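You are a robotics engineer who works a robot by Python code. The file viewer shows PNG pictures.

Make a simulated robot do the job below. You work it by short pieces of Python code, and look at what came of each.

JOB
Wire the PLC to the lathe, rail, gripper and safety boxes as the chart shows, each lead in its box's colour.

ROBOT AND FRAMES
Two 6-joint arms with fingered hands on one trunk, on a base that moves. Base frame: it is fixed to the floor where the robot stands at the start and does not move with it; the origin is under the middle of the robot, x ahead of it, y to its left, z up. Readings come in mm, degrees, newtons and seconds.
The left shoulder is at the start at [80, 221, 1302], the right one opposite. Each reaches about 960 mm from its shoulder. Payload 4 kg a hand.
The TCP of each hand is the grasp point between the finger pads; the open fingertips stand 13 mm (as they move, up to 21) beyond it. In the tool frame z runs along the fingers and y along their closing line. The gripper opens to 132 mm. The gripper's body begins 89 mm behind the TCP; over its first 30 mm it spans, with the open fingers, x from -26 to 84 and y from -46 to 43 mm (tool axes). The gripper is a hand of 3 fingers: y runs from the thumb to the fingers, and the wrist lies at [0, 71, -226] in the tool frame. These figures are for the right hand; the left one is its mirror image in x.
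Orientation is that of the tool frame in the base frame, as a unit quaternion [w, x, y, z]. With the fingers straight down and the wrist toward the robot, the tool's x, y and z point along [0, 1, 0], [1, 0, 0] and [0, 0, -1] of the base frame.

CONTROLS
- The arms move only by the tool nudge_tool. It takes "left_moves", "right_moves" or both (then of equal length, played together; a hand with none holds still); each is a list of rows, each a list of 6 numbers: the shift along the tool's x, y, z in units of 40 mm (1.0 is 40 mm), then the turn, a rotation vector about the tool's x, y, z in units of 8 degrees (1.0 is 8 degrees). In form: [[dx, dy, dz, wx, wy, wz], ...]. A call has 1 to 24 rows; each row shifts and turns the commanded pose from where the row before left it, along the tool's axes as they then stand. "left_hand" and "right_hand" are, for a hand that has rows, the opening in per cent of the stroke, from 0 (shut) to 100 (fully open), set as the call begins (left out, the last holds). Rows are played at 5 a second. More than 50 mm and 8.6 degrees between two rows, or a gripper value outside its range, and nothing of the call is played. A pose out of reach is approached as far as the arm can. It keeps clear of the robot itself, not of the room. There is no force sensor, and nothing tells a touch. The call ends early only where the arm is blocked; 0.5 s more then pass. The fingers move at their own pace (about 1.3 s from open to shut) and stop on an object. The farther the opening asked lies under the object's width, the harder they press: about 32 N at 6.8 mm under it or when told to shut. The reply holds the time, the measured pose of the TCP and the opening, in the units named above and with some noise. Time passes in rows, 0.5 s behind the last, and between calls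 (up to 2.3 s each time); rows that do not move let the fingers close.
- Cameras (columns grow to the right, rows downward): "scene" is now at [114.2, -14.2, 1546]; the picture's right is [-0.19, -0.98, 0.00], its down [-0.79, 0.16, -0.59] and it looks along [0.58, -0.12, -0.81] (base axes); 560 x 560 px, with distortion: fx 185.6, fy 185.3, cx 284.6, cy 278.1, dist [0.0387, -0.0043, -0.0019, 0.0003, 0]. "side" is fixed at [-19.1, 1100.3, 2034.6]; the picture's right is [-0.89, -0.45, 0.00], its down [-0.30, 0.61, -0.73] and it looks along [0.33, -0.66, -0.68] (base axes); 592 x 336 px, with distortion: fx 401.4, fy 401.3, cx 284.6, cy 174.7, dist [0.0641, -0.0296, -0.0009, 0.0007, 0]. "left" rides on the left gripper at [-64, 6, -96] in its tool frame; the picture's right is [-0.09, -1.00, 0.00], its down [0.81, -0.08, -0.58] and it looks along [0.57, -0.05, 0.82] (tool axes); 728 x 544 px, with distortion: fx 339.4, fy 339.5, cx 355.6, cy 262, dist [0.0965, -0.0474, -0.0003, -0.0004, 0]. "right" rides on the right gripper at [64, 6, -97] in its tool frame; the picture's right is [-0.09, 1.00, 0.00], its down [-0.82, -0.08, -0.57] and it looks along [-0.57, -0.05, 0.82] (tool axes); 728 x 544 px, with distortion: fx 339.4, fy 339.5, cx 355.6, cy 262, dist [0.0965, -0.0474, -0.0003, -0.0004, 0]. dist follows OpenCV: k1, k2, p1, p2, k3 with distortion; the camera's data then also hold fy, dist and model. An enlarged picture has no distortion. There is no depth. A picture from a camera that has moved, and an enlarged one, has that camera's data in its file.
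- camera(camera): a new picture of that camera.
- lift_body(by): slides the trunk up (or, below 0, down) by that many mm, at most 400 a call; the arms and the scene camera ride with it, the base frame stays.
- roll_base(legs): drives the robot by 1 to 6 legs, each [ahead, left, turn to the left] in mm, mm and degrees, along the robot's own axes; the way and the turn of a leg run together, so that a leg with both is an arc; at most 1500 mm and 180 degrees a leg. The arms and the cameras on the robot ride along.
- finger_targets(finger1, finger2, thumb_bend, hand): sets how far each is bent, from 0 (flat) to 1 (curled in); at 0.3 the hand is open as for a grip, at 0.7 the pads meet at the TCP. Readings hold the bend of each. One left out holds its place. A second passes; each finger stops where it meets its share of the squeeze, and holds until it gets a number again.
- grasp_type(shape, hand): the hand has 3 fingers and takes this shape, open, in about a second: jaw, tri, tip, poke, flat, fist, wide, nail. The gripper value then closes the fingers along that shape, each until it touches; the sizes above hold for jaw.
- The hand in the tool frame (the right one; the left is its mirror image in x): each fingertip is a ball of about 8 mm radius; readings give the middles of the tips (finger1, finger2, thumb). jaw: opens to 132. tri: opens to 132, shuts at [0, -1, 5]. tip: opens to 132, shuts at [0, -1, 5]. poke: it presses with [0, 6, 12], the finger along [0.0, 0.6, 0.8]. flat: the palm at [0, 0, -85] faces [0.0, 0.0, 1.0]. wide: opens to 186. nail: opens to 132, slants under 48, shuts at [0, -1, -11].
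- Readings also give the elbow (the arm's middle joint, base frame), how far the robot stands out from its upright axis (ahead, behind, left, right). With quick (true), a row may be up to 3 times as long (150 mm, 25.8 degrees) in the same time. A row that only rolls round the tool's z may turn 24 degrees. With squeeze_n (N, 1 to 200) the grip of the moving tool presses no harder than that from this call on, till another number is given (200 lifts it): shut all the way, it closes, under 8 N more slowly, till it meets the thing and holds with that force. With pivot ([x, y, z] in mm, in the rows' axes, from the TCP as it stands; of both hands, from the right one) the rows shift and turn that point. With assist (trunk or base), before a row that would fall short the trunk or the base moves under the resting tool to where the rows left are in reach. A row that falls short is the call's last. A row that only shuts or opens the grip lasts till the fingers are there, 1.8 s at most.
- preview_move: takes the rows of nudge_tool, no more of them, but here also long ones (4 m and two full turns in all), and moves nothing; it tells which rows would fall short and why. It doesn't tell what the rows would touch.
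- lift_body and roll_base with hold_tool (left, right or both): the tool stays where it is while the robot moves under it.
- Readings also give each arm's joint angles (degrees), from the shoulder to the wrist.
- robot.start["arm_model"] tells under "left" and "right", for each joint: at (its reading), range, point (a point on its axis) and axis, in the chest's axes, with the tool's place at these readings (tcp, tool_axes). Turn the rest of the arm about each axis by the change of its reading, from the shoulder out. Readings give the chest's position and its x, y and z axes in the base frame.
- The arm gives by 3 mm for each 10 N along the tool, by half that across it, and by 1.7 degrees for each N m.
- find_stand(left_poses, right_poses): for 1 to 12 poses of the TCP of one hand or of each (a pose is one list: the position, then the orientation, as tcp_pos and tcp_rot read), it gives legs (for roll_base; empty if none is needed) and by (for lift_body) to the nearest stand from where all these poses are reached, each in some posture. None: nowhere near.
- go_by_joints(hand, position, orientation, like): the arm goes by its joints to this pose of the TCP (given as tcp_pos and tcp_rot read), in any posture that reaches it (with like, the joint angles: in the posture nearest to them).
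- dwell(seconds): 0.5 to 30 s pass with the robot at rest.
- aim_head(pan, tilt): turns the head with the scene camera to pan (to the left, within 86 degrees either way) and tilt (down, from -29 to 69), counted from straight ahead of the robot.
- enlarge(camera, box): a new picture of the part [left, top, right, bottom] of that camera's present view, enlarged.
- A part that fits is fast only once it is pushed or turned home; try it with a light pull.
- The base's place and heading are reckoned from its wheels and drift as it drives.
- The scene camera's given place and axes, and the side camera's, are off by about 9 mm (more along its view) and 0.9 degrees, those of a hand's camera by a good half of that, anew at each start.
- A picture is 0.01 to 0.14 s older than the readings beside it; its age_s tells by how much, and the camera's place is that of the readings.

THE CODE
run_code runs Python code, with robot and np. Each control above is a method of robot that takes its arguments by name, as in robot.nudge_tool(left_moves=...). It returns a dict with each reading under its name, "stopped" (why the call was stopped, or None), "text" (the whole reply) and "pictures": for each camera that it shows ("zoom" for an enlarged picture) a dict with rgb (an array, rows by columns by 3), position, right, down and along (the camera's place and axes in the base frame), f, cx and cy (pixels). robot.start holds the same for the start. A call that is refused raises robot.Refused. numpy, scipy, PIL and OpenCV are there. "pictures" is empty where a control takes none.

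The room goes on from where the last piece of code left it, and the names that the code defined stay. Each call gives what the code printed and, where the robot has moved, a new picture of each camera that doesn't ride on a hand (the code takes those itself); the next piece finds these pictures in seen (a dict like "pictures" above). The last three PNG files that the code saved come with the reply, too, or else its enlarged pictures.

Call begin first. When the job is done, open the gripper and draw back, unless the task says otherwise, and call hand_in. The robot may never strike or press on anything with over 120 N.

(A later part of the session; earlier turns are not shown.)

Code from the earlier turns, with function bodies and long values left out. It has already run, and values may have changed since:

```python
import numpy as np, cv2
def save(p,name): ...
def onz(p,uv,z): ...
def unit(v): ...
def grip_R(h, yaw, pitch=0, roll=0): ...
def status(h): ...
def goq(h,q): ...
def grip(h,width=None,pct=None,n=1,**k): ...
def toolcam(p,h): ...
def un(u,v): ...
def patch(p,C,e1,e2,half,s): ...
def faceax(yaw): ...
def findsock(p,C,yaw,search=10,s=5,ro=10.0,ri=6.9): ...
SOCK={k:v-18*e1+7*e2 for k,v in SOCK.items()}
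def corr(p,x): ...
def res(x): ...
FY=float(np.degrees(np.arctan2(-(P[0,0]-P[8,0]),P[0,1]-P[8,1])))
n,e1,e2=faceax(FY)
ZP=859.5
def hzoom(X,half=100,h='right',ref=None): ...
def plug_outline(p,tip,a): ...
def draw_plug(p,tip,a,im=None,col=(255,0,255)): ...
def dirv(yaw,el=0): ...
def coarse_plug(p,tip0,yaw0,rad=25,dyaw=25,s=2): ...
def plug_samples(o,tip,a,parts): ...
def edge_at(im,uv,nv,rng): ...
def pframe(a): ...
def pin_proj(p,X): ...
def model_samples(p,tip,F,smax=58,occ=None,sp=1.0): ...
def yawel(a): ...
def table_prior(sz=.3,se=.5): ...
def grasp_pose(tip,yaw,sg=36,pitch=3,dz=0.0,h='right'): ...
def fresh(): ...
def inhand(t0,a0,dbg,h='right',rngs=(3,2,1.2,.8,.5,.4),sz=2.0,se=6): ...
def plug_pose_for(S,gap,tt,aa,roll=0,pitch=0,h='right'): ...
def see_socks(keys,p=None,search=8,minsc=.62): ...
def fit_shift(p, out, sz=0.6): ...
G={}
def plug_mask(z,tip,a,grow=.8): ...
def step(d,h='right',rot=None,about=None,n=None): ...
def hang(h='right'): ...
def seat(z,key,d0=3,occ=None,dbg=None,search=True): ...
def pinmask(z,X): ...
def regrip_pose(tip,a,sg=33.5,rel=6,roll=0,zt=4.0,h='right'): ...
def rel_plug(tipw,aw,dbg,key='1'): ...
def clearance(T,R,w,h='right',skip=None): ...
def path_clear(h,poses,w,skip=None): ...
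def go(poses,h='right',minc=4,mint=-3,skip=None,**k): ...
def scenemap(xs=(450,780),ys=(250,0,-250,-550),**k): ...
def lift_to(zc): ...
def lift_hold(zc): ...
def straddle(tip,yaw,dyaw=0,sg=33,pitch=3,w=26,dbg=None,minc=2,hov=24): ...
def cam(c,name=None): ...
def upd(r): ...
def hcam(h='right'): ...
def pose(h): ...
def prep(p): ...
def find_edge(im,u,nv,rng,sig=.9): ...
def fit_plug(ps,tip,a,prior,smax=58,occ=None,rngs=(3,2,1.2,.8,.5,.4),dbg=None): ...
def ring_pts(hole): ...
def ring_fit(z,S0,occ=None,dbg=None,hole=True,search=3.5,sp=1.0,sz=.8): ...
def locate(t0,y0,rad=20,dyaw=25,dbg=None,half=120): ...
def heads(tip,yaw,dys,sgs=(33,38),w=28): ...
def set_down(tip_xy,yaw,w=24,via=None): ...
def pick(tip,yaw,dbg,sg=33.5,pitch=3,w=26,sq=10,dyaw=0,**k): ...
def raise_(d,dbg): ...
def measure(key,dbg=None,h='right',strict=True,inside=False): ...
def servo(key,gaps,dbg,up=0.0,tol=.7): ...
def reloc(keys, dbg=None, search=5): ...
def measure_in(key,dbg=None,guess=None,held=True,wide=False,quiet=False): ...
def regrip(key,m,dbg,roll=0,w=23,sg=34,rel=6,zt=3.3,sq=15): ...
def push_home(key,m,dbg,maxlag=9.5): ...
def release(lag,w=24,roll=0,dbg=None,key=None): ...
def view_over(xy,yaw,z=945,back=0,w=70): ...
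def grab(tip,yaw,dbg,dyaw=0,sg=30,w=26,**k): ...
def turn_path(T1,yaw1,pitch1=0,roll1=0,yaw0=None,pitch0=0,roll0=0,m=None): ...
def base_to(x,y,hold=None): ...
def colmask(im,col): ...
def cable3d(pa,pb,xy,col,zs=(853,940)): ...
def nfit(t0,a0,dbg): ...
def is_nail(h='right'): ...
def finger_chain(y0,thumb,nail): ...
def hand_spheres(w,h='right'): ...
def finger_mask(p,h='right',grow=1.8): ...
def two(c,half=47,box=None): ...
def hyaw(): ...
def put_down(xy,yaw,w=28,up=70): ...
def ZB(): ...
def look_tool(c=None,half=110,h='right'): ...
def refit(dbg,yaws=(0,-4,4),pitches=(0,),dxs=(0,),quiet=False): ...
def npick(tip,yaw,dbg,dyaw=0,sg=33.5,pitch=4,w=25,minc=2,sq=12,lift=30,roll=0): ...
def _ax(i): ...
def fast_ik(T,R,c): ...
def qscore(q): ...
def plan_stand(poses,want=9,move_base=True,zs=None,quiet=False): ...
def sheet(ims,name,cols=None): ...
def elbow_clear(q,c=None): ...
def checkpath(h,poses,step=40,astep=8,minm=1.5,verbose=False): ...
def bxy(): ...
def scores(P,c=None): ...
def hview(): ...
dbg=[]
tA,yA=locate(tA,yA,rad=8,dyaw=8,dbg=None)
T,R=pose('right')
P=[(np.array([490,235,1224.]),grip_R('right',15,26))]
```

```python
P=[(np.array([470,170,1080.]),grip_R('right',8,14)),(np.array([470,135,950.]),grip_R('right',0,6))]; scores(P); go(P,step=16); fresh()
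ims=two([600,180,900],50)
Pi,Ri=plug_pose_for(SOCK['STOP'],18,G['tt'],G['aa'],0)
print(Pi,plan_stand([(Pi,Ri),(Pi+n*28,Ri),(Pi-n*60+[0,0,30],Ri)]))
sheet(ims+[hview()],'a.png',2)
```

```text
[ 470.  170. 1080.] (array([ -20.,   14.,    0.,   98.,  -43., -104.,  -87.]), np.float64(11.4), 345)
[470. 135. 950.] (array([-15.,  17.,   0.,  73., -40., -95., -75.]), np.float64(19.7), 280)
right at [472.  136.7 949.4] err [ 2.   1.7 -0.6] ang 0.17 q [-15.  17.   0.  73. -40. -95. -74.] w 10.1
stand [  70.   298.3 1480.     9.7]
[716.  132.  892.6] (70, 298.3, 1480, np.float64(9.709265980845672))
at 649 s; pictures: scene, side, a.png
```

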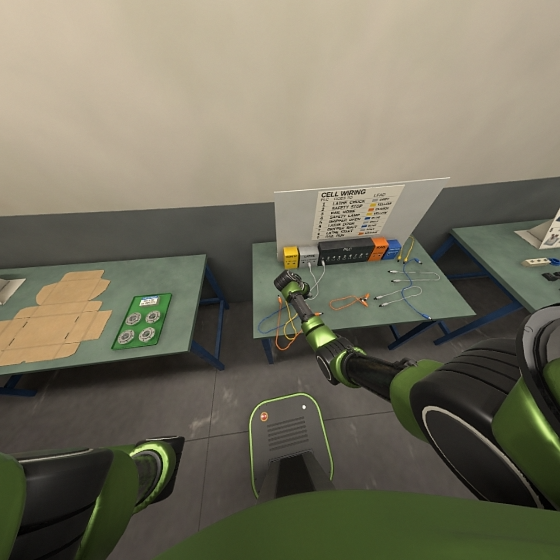

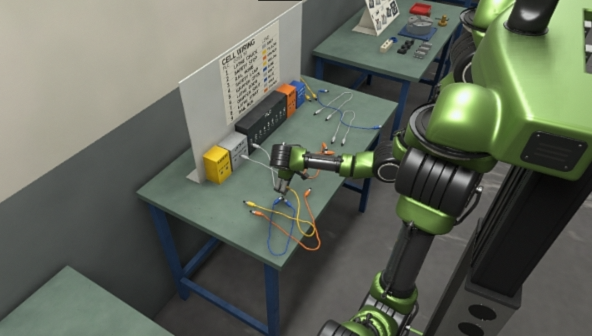

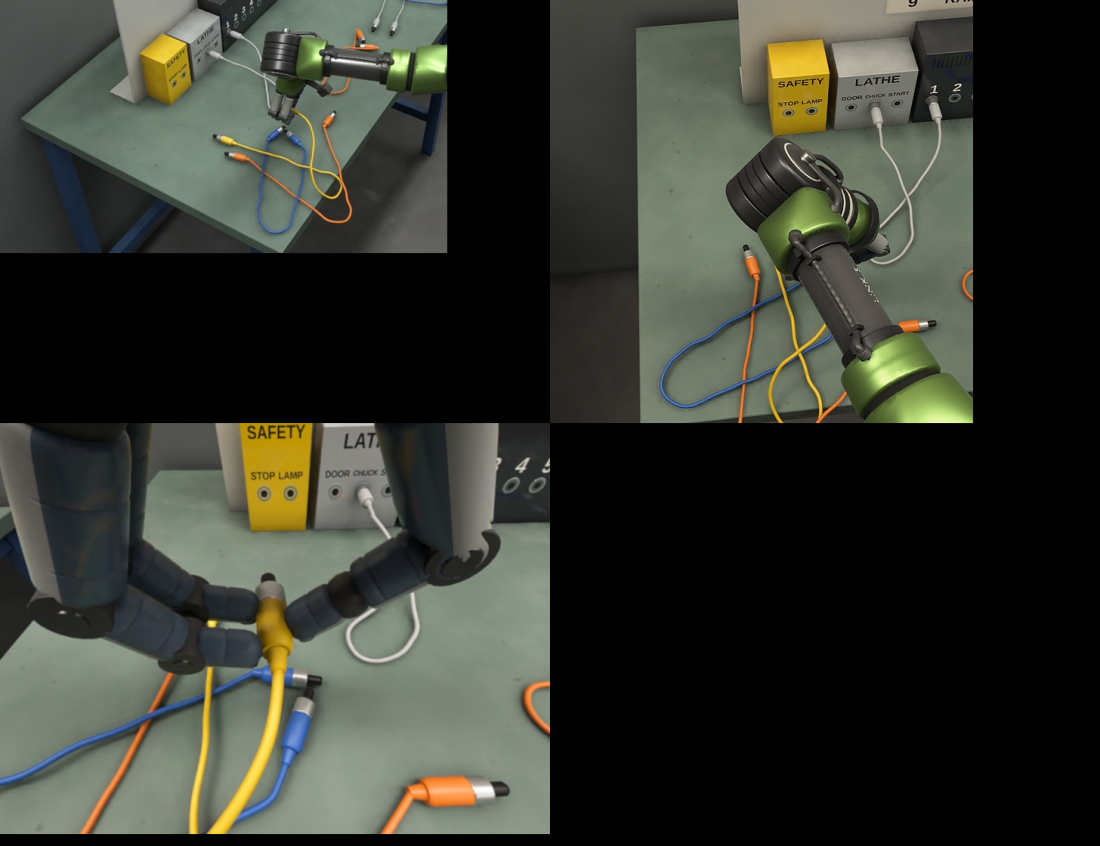

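```python
base_to(66,296); lift_hold(1465); fresh()
go((np.array([665,135,915.]),Ri),step=12,quiet=True); fresh()
p=hzoom(SOCK['LAMP'],170); 
for k in ('STOP','LAMP','DOOR','START'):
    X,sc,_,xy=findsock(p,SOCK[k],FY,16); print(k,round(sc,2),np.round(xy,1))
sheet(two([620,180,900],45)+[hview(),p['rgb'][::-1,::-1]],'a.png',2)
```

```text
base [67.9, 295.1, -0.2] None
STOP 0.86 [1.3 0.9]
LAMP 0.86 [1.5 1.1]
DOOR 0.11 [ 2.1 -0.9]
START 0.07 [-17.    4.4]
at 655 s; pictures: scene, side, a.png
```

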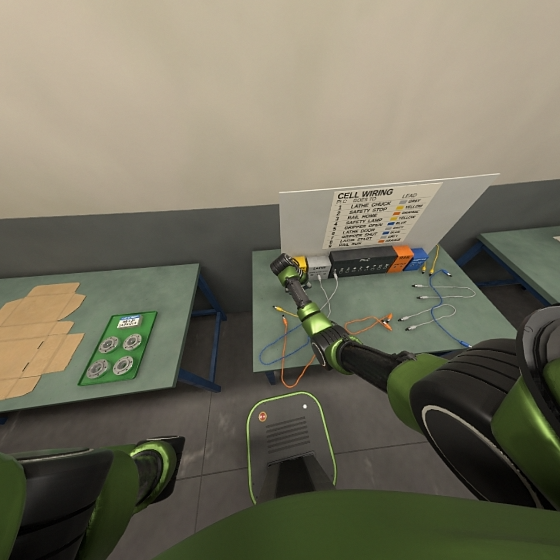

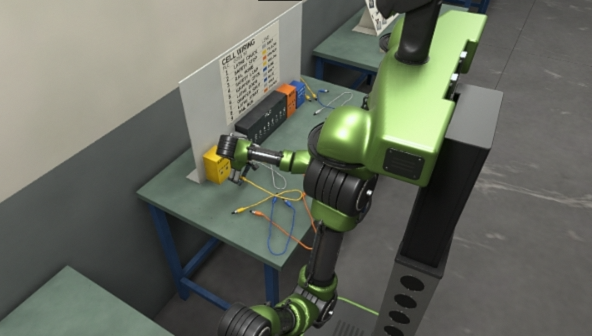

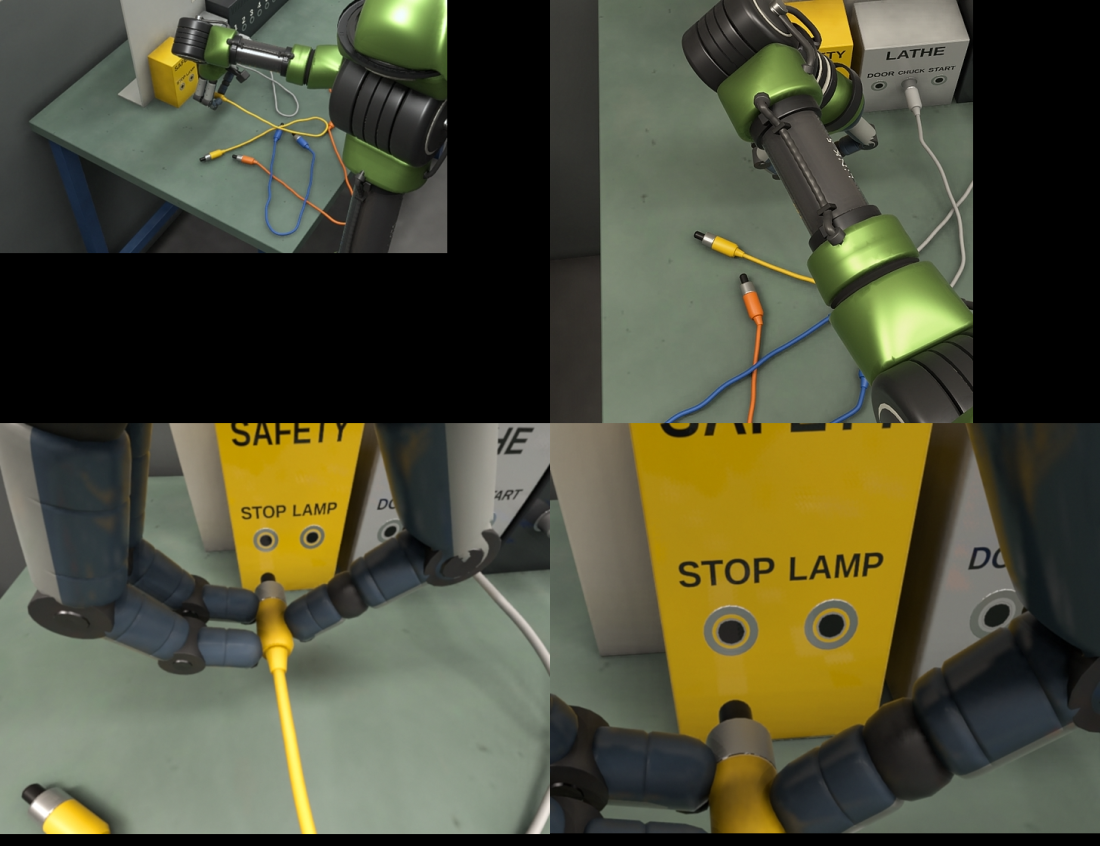

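```python
dbg=[]
print(reloc(['STOP','LAMP'],None,4)); refit([],(0,),(0,))
Pi,Ri=plug_pose_for(SOCK['STOP'],18,G['tt'],G['aa'],0); go((Pi,Ri),step=10); fresh()
e=servo('STOP',[9,2.5],dbg,up=.5)
sheet(dbg[-4:],'a.png',2)
```

```text
reloc STOP [-0.7 -1.2 -0.6] 106 129
reloc LAMP [-0.7 -1.2 -0.7] 119 129
[-0.7 -1.2  0. ]
in hand: tip [-34.6   0.1  -6.9] axis [-0.3 -8.8] yaw 0.7 pitch 3.2 inl 0.99 w 10.1
right at [716.6 130.6 894.8] err [ 1.6 -0.6  1.5] ang 0.31 q [-13.  32.   0.  56. -39. -97. -73.] w 10.1
STOP gap 17.4 right 0.1 up -1.5 | yaw 0.3 el 0.2 | tip [-34.5   0.1  -6.9] cz -8.8 inl 0.99 ring 102/125 jump 2.4 w 10.1
STOP gap 8.7 right 0.4 up 0.1 | yaw 0.2 el 0.0 | tip [-34.4   0.1  -6.9] cz -8.9 inl 0.97 ring 87/103 jump 0.4 w 10.1
STOP gap 2.2 right -0.4 up -1.5 | yaw -0.1 el 1.5 | tip [-34.6  -0.1  -7.5] cz -8.6 inl 0.90 ring 67/78 jump 0.8 w 10.0
STOP gap 1.2 right -0.3 up -0.8 | yaw -0.2 el 1.7 | tip [-34.6  -0.1  -7.5] cz -8.5 inl 0.92 ring 68/79 jump 1.4 w 10.0
at 662 s; pictures: scene, side, a.png
```

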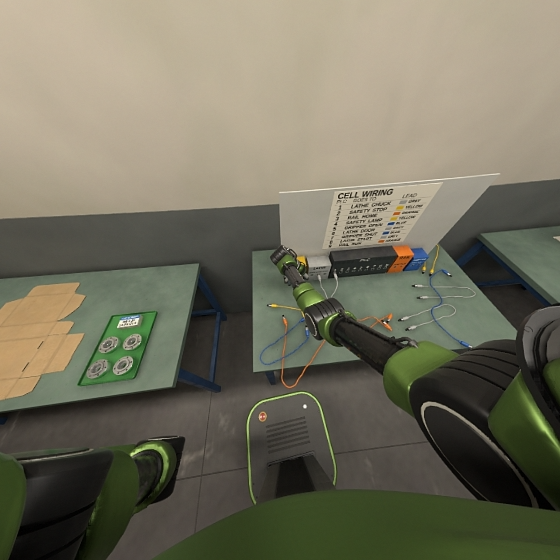

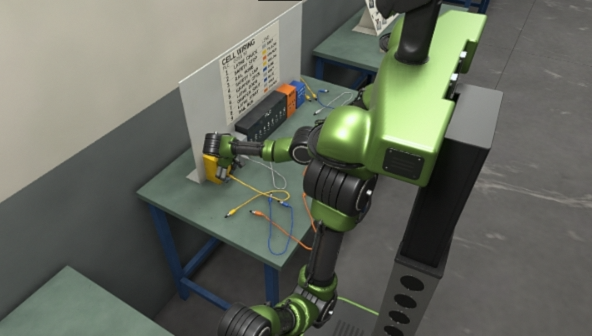

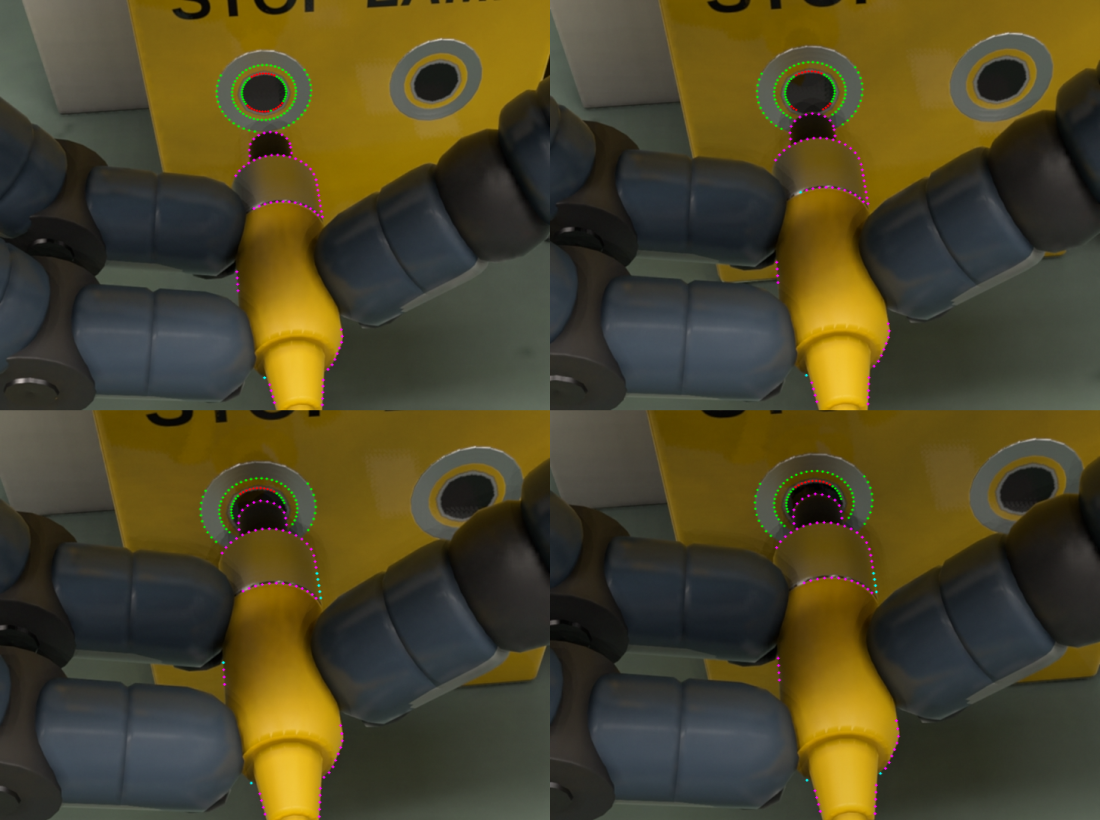

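```python
dbg=[]; tt0,aa0=G['tt'].copy(),G['aa'].copy()
for d in (3.5,2.5):
    step(n*d,n=2); m=measure_in('STOP',dbg)
sheet(dbg,'a.png',2)
```

```text
STOP depth 1.1 yaw 0.0 el 1.0 | tip [-34.3   0.1  -7.3] cy -0.2 cz -8.7 inl 0.88 ring 47 | tcp-face 32.8 w 10.0 roll 0.1 pitch 3.3 yaw -0.5
STOP depth 2.3 yaw 0.2 el 1.1 | tip [-34.2   0.2  -7.4] cy -0.2 cz -8.7 inl 0.90 ring 43 | tcp-face 31.3 w 10.0 roll 0.1 pitch 3.3 yaw -0.5
at 663 s; pictures: scene, side, a.png
```

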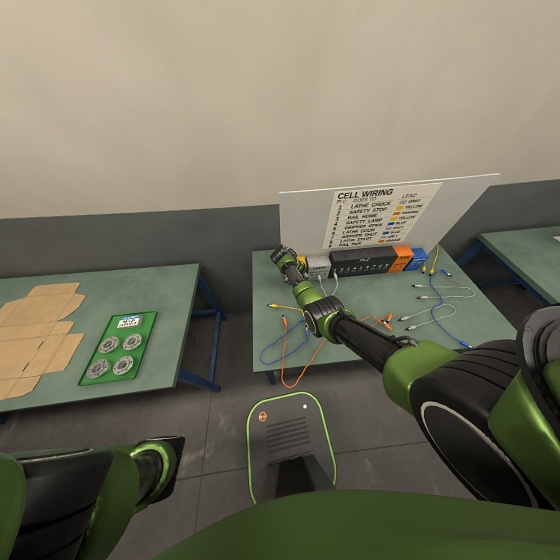

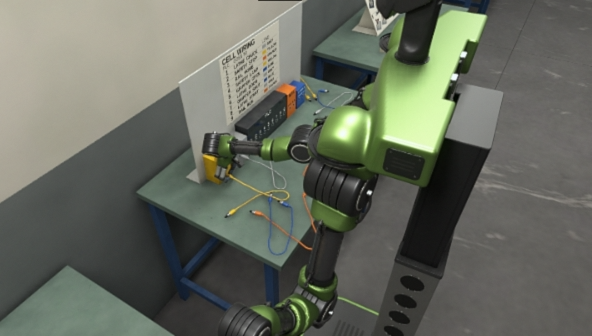

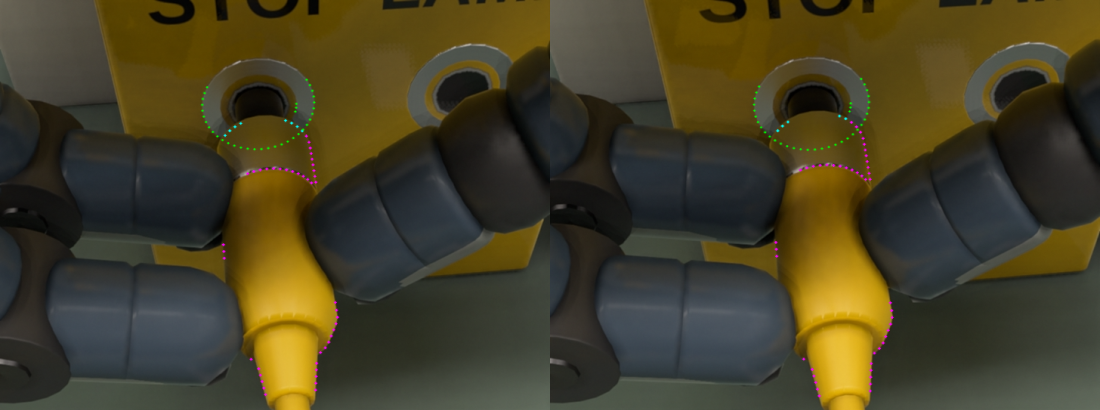

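```python
dbg=[]; lag=push_home('STOP',m,dbg,maxlag=7)
sheet(dbg[-4:],'a.png',2)
```

```text
STOP depth 5.5 yaw 0.3 el 1.2 | tip [-33.9   0.2  -7.5] cy -0.3 cz -8.8 inl 0.96 ring 20 | tcp-face 27.8 w 9.7 roll -0.0 pitch 3.3 yaw -0.5
   cmd 3 adv 3.5 lag -0.5 -> depth by hand 5.8
STOP depth 5.9 yaw 0.3 el 0.8 | tip [-33.6   0.1  -7.4] cy -0.3 cz -8.9 inl 0.94 ring 17 | tcp-face 27.2 w 9.7 roll -0.0 pitch 3.2 yaw -0.4
   cmd 6 adv 4.1 lag 1.9 -> depth by hand 6.5
STOP depth 6.7 yaw -0.7 el 1.8 | tip [-31.9  -0.5  -7.6] cy -0.4 cz -8.4 inl 0.98 ring 10 | tcp-face 24.8 w 9.7 roll -0.1 pitch 3.2 yaw -0.6
   cmd 9 adv 6.6 lag 2.4 -> depth by hand 8.9
STOP depth 10.5 yaw -0.3 el 7.6 | tip [-33.1  -0.7  -8.4] cy -0.8 cz -5.8 inl 0.64 ring -8 | tcp-face 22.1 w 9.8 roll -0.1 pitch 3.1 yaw -0.5
   cmd 12 adv 9.2 lag 2.8 -> depth by hand 11.5
STOP depth 10.6 yaw -0.2 el 2.6 | tip [-30.9  -0.3  -6.4] cy -0.5 cz -6.8 inl 0.50 ring -8 | tcp-face 19.9 w 9.8 roll -0.1 pitch 3.3 yaw -0.5
   cmd 14 adv 11.4 lag 2.6 -> depth by hand 13.8
at 667 s; pictures: scene, side, a.png
```

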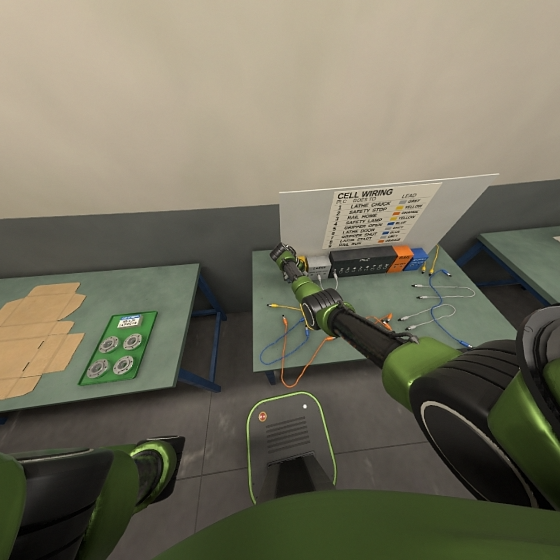

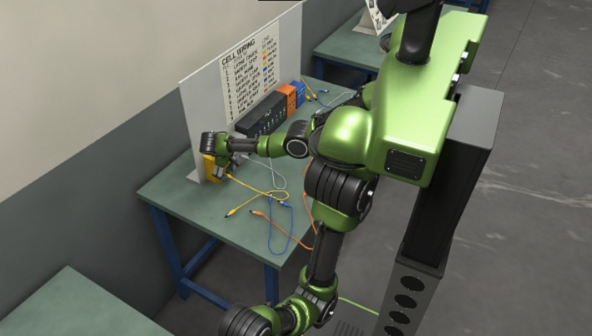

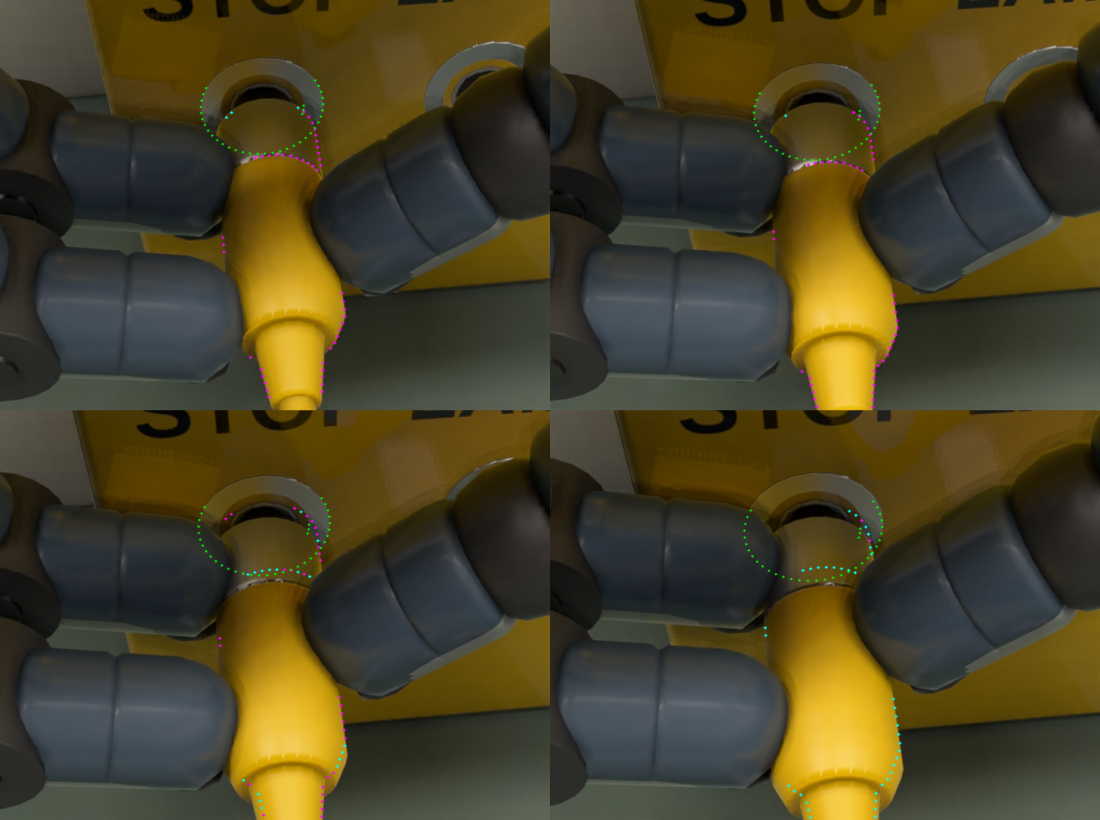

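```python
dbg=[]
m0=dict(dep=7.,a=n.copy())
step(-n*2,n=2)
m=regrip('STOP',m0,dbg,roll=0,w=23,sg=35,rel=4,zt=-10.8,sq=28)
sheet(dbg[-4:],'a.png',2)
```

```text
right w 24.2 bend [0.69, 0.67, 0.48] tips [[11.6, 18.5, -11.9], [-11.4, 21.4, -11.1], [0.3, -20.5, -11.6]]
STOP depth 6.7 yaw -0.2 el 1.4 | tip [-25.9  -0.2  -7.8] cy -0.4 cz -8.6 inl 0.93 ring 22 | tcp-face 18.7 w 24.2 roll 0.1 pitch 3.4 yaw -0.4
STOP depth 6.3 yaw -0.3 el 1.2 | tip [-34.4  -0.1  -7.7] cy -0.2 cz -10.2 inl 0.93 ring 19 | tcp-face 27.3 w 23.6 roll -0.3 pitch 5.4 yaw -0.5
right w 10.4 bend [0.73, 0.73, 0.55] tips [[12.1, 13.1, -11.4], [-11.2, 13.2, -12.5], [0.4, -12.1, -13.7]]
STOP depth 7.3 yaw -1.3 el 3.4 | tip [-36.3   0.   -8.6] cy 0.5 cz -9.8 inl 0.96 ring 21 | tcp-face 28.1 w 10.5 roll -0.2 pitch 5.3 yaw -0.5
STOP depth 7.5 yaw 0.4 el 1.5 | tip [-36.8   0.3  -8.5] cy 0.5 cz -9.0 inl 0.79 ring 15 | tcp-face 28.9 w 10.4 roll -0.2 pitch 2.3 yaw 0.8
at 674 s; pictures: scene, side, a.png
```

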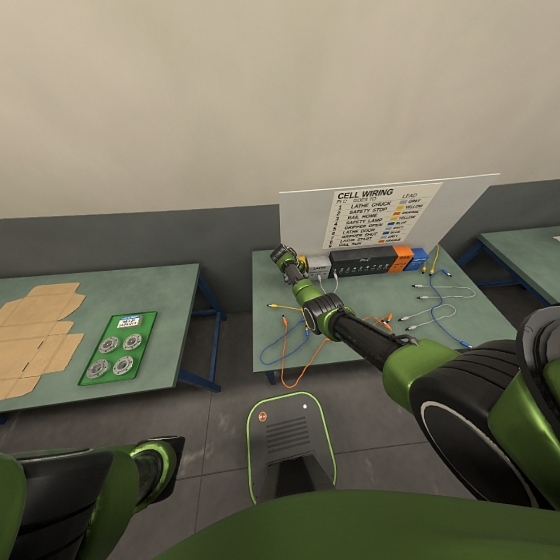

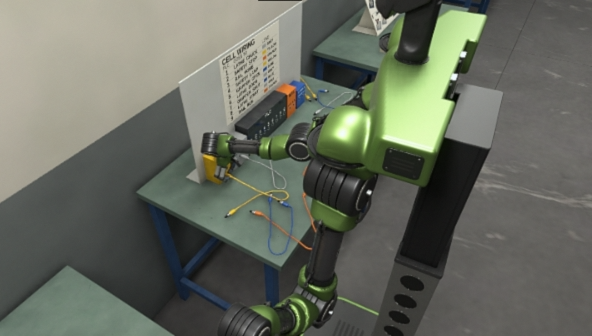

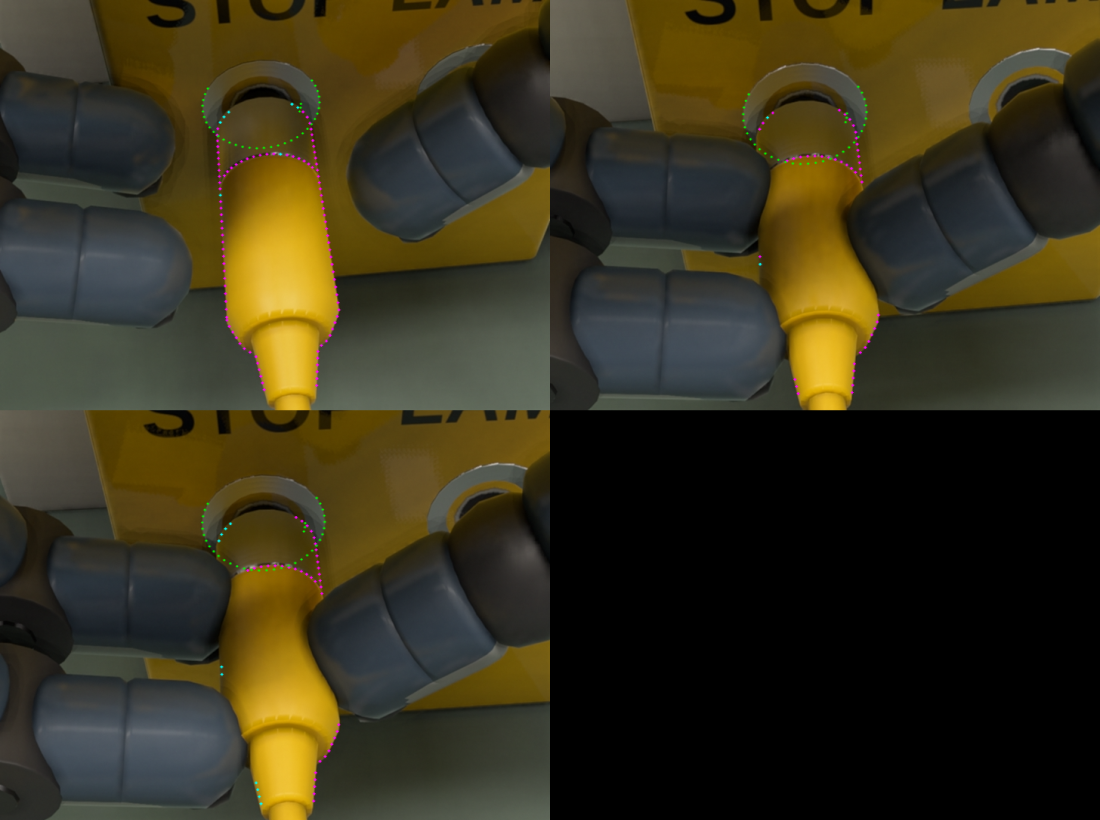

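```python
dbg=[]; tf0=m['tf']; cmd=0
for d in (3,2.5,2):
    step(n*d,n=2); cmd+=d; m=measure_in('STOP',dbg); print('   cmd',cmd,'lag %.1f'%(cmd-(tf0-m['tf'])))
    if m['dep']>11 or m['tf']<22.5: break
sheet(dbg[-4:],'a.png',2)
```

```text
STOP depth 7.5 yaw 0.4 el 1.8 | tip [-36.3   0.3  -9. ] cy 0.5 cz -9.3 inl 0.92 ring 17 | tcp-face 28.4 w 10.5 roll -0.3 pitch 2.2 yaw 0.8
   cmd 3 lag 2.5
STOP depth 7.6 yaw 0.7 el 2.2 | tip [-35.5   0.4 -10. ] cy 0.5 cz -10.0 inl 1.00 ring 17 | tcp-face 27.4 w 10.3 roll -0.3 pitch 2.2 yaw 0.8
   cmd 5.5 lag 4.0
STOP depth 11.1 yaw 0.4 el 2.1 | tip [-35.7   0.1  -9.9] cy 0.4 cz -9.9 inl 1.00 ring 10 | tcp-face 24.3 w 10.3 roll -0.2 pitch 2.0 yaw 0.8
   cmd 7.5 lag 2.8
at 676 s; pictures: scene, side, a.png
```

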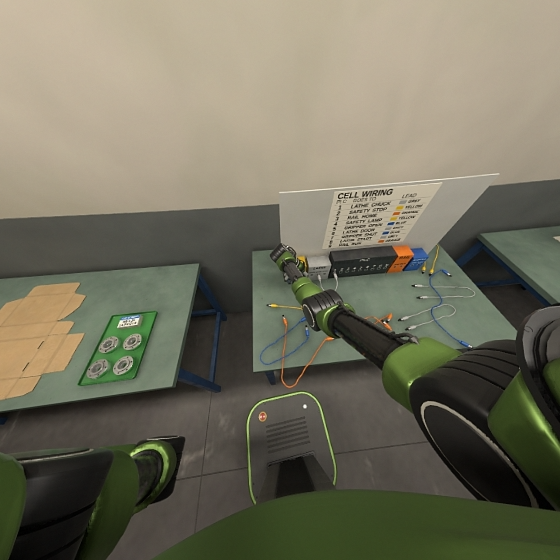

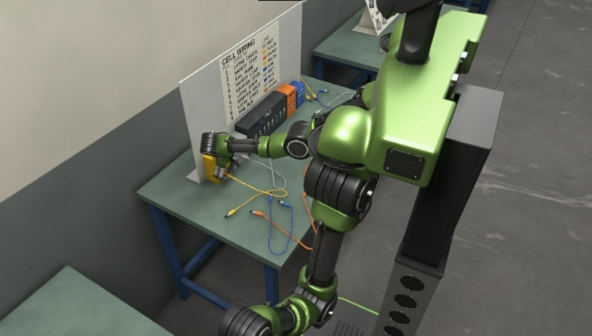

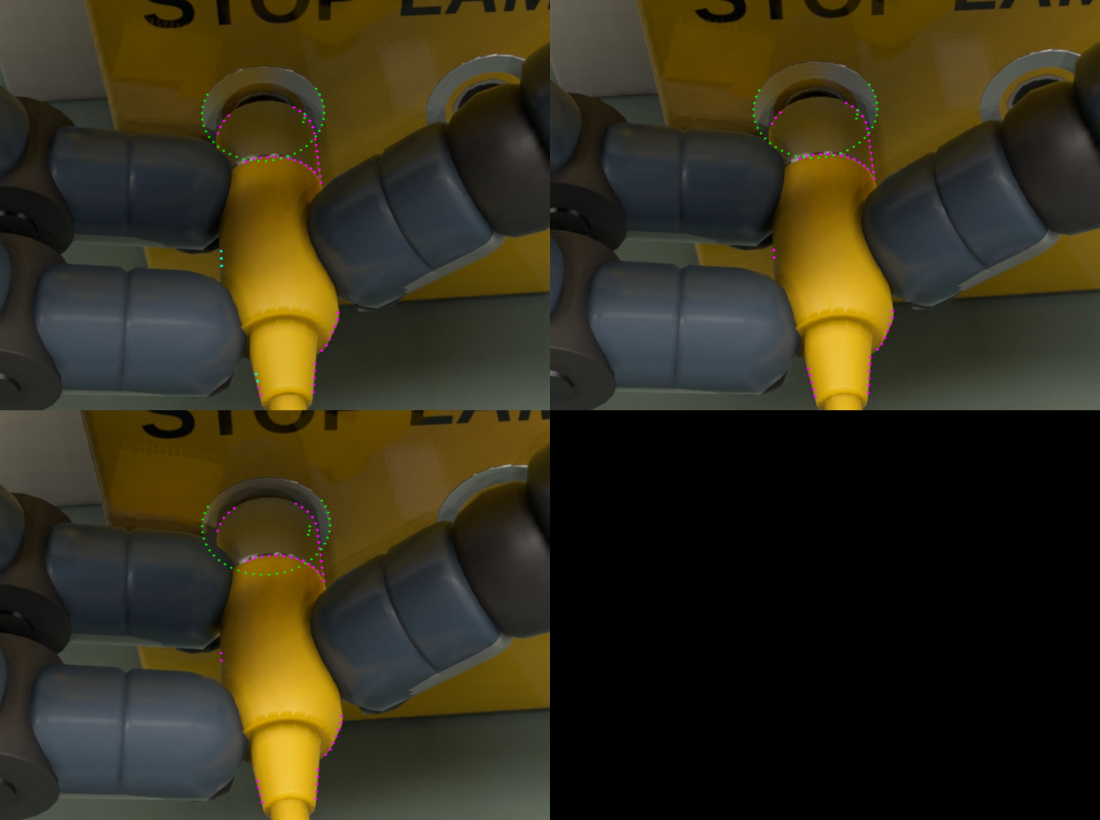

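```python
dbg=[]
step(n*2,n=2); cmd+=2; m=measure_in('STOP',dbg); lag=cmd-(tf0-m['tf']); print('lag',lag)
step(-n*(lag+2.0),n=3); m=measure_in('STOP',dbg)
step(n*3,n=2); m=measure_in('STOP',dbg)
release(1.5,22,dbg=dbg,key='STOP')
sheet(dbg[-4:],'a.png',2)
```

```text
STOP depth 11.8 yaw -0.1 el 1.2 | tip [-35.   -0.1 -10. ] cy 0.4 cz -10.6 inl 1.00 ring 10 | tcp-face 22.8 w 10.3 roll -0.3 pitch 2.1 yaw 0.7
lag 3.3656749503226955
STOP depth 10.3 yaw -0.1 el 0.8 | tip [-36.1  -0.4  -8.8] cy 0.1 cz -9.7 inl 1.00 ring -9 | tcp-face 25.4 w 9.9 roll -0.2 pitch 2.2 yaw 0.8
STOP depth 12.6 yaw 0.5 el 2.4 | tip [-37.2  -0.1  -8.2] cy 0.1 cz -8.0 inl 0.83 ring -8 | tcp-face 24.2 w 9.9 roll -0.1 pitch 2.1 yaw 0.8
right w 22.6 bend [0.69, 0.69, 0.48] tips [[11.9, 19.0, -11.2], [-12.9, 18.7, -11.3], [0.1, -19.6, -12.1]]
at 685 s; pictures: scene, side, a.png
```

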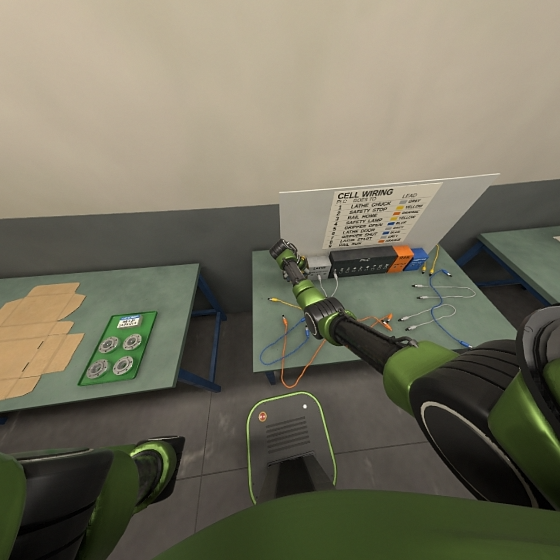

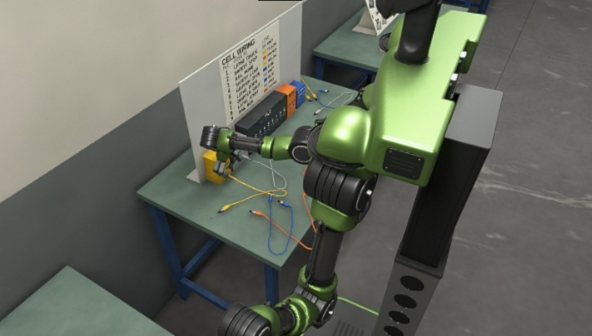

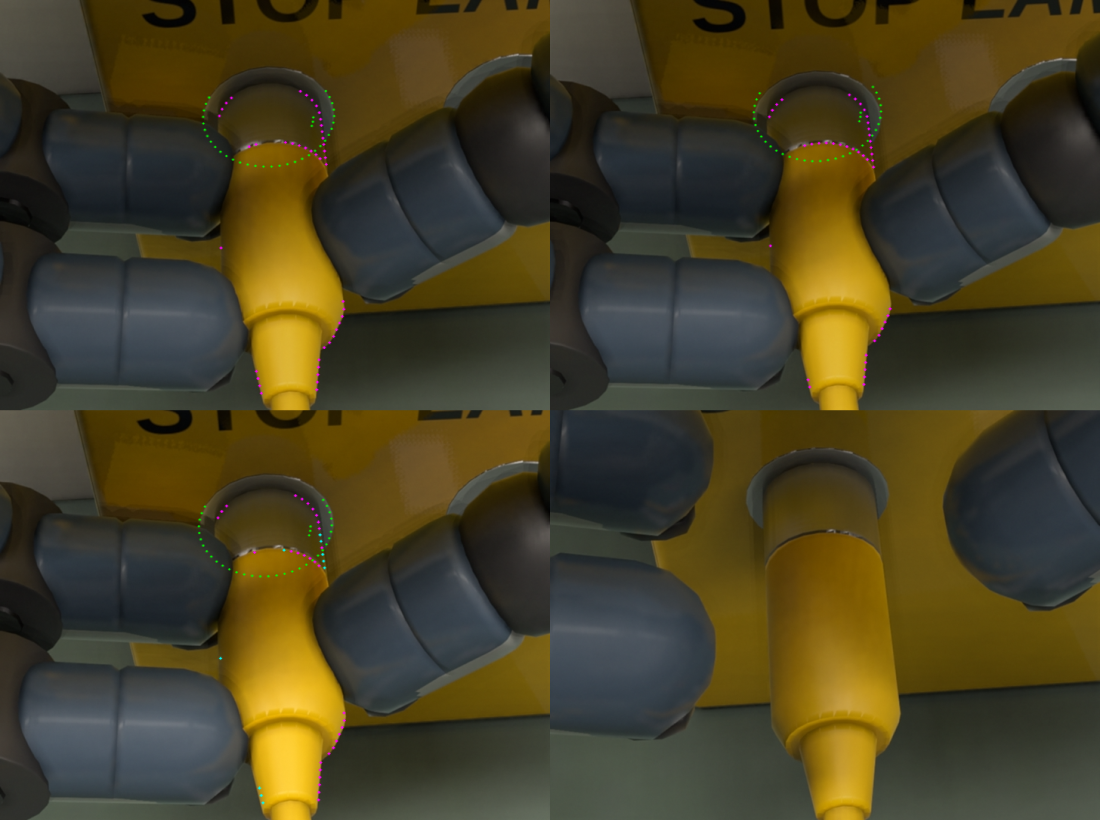

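```python
print(onz(seen['side'],(220,212),ZP),onz(seen['scene'],(269,299),ZP))
T,R=pose('right')
P=[(T+[-40,0,25],R),(np.array([625,225,935.]),grip_R('right',50,4))]; scores(P); go(P,step=20); fresh()
save(hview(),'a.png')
```

```text
[679.7 269.9 859.5] [675.8 263.8 859.5]
[694. 127. 947.] (array([ -13.,   29.,    0.,   71.,  -41., -106.,  -82.]), np.float64(9.0), 218)
[625. 225. 935.] (array([ -24.,   12.,    0.,   94.,  -34.,  -83., -117.]), np.float64(31.7), 185)
right at [624.4 224.  937. ] err [-0.6 -1.   2. ] ang 0.15 q [ -24.   12.    0.   94.  -34.  -84. -118.] w 22.6
at 690 s; pictures: scene, side, a.png
```

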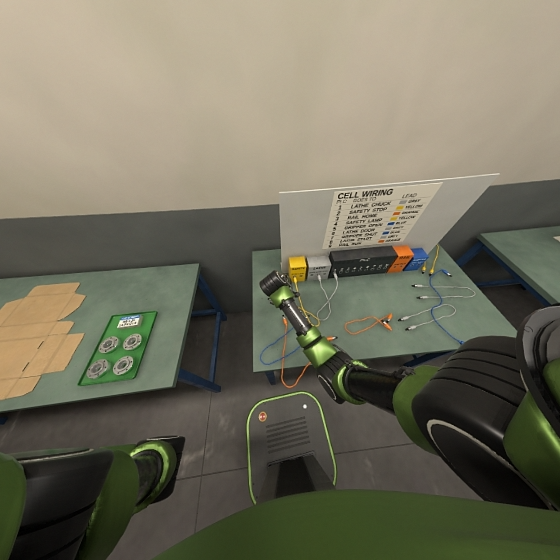

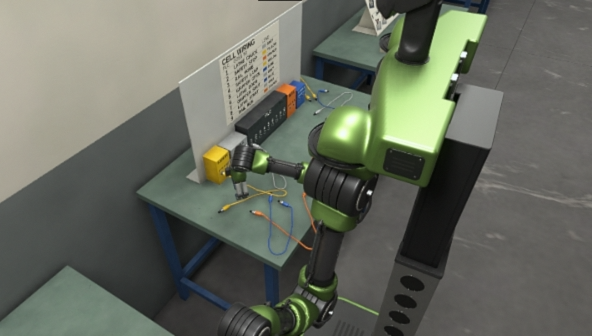

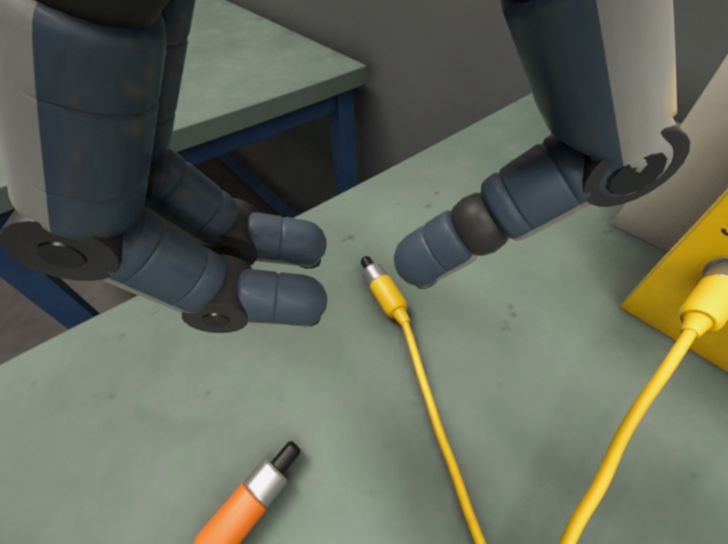

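```python
src='''
def pix_plug(tip_uv,tail_uv,z=ZP):
    p=hcam(); H,W=p['rgb'].shape[:2]; f=lambda uv:onz(p,(W-1-uv[0],H-1-uv[1]),z); a,b=f(tip_uv),f(tail_uv)
    print('pix',a,round(yawel(unit(a-b))[0]),'len %.0f'%np.linalg.norm(a-b)); return a,yawel(unit(a-b))[0]
'''
open('lib24.py','w').write(src); exec(src)
t,y=pix_plug((366,258),(404,322)); dbg=[]
t,y=locate(t,y,rad=8,dyaw=10,dbg=dbg)
npick(t,y,dbg,sg=35,pitch=4,sq=14)
sheet(dbg,'a.png',2)
for roll in (0,15,20,25,30,35):
    Pi,Ri=plug_pose_for(SOCK['2'],-12,G['tt'],G['aa'],roll); print(roll,clearance(Pi,Ri,14),clearance(Pi,Ri,22))
```

```text
pix [684.  284.6 859.5] 69 len 57
plug [683.3 286.1 859. ] yaw 70.3 sc 1.73 inl 0.92 gap 94.9
in hand: tip [-35.1  -0.2  -8.1] axis [ 0.  -9.7] yaw -0.3 pitch 2.6 inl 0.99 w 11.5
0 {'box': -0.9504242679817896, 'board': 41.174657844397686, 'table': 42.8297615899279, 'plug': -9.914406283562357} {'box': -0.9504242679817896, 'board': 41.174657844397686, 'table': 42.82935838559774, 'plug': -11.372636354740955}
15 {'box': -0.9504242679817629, 'board': 41.174657844397785, 'table': 40.41371446120388, 'plug': -2.0042221060173837} {'box': -0.9504242679817629, 'board': 41.174657844397785, 'table': 39.378838062061845, 'plug': -2.2851228016534293}
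20 {'box': -0.9504242679818127, 'board': 41.174657844397714, 'table': 39.10602952568263, 'plug': 0.7215200270275819} {'box': -0.9504242679818127, 'board': 41.174657844397714, 'table': 37.73834147246532, 'plug': 0.11070821445119883}
25 {'box': -0.9504242679817558, 'board': 41.174657844397785, 'table': 37.82113051327963, 'plug': 3.4368116587036592} {'box': -0.9504242679817558, 'board': 41.174657844397785, 'table': 36.13103973790487, 'plug': 2.417144801143122}
30 {'box': -0.9504242679818482, 'board': 41.17465784439776, 'table': 36.56879628132265, 'plug': 5.784547461066426} {'box': -0.9504242679818482, 'board': 41.17465784439776, 'table': 34.56916539509575, 'plug': 4.7632041870214525}
35 {'box': -0.9504242679817896, 'board': 41.17465784439773, 'table': 35.06488412234262, 'plug': 7.769583399569958} {'box': -0.9504242679817896, 'board': 41.17465784439773, 'table': 32.77093152371788, 'plug': 7.121737576614345}
at 699 s; pictures: scene, side, a.png
```

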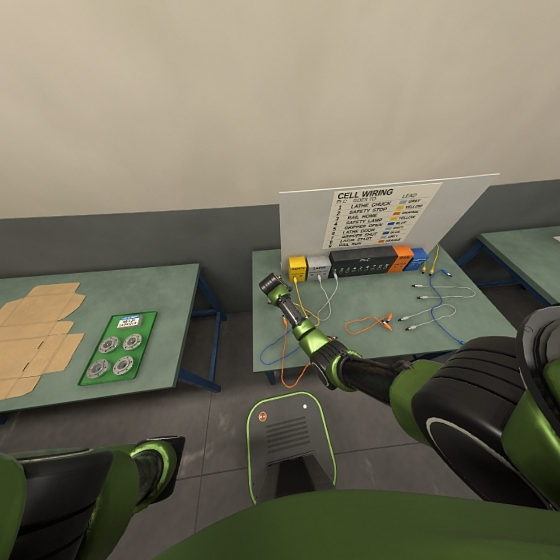

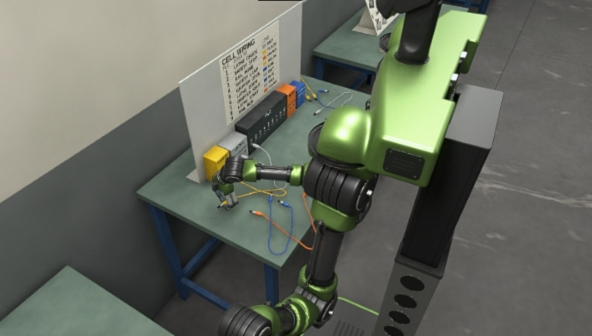

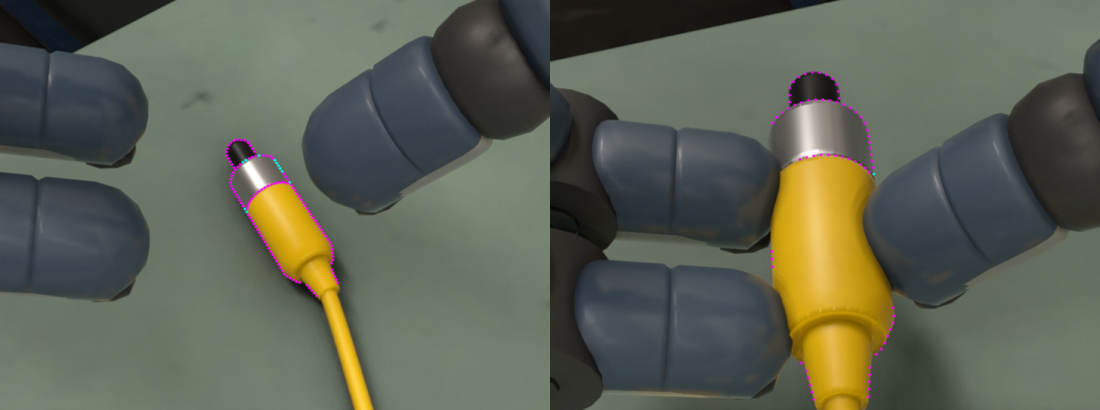

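```python
T,R=pose('right'); tip=T+R@G['tt']; yw=yawel(R@G['aa'])[0]
go((T+[0,0,-28.5],R),step=8,mint=-5,quiet=True); grip('right',25)
T,R=pose('right'); go((T+[0,0,28],R),step=8,mint=-5,quiet=True); fresh()
dbg=[]; t,y=locate(tip,yw,rad=10,dyaw=15,dbg=dbg)
npick(t,y,dbg,sg=36.3,pitch=7.5,sq=14)
grip('right',pct=0,squeeze_n=28); fresh(); refit(dbg)
sheet(dbg,'a.png',2)
Pi,Ri=plug_pose_for(SOCK['2'],-12,G['tt'],G['aa'],30); print(clearance(Pi,Ri,14),clearance(Pi,Ri,22))
```

```text
right w 23.6 bend [0.7, 0.71, 0.48] tips [[12.2, 19.1, -12.3], [-12.1, 16.7, -11.7], [0.1, -17.8, -15.4]]
plug [681.  287.8 858.4] yaw 69.6 sc 1.64 inl 0.79 gap 97.2
in hand: tip [-36.6  -2.2  -4.1] axis [ 0.1 -9. ] yaw -3.6 pitch 7.7 inl 1.00 w 10.6
right w 9.9 bend [0.73, 0.73, 0.54] tips [[12.4, 12.2, -12.2], [-12.1, 10.9, -11.4], [0.4, -13.2, -13.9]]
in hand: tip [-36.3  -2.7  -3.8] axis [ 0.1 -9.1] yaw -4.4 pitch 8.2 inl 0.98 w 9.9
{'box': 6.41475933408155, 'board': 69.31455976108691, 'table': 37.091643629137025, 'plug': 5.704041483976448} {'box': 6.724172145004143, 'board': 69.31455976108691, 'table': 35.1169435144119, 'plug': 4.52778293223262}
at 715 s; pictures: scene, side, a.png
```

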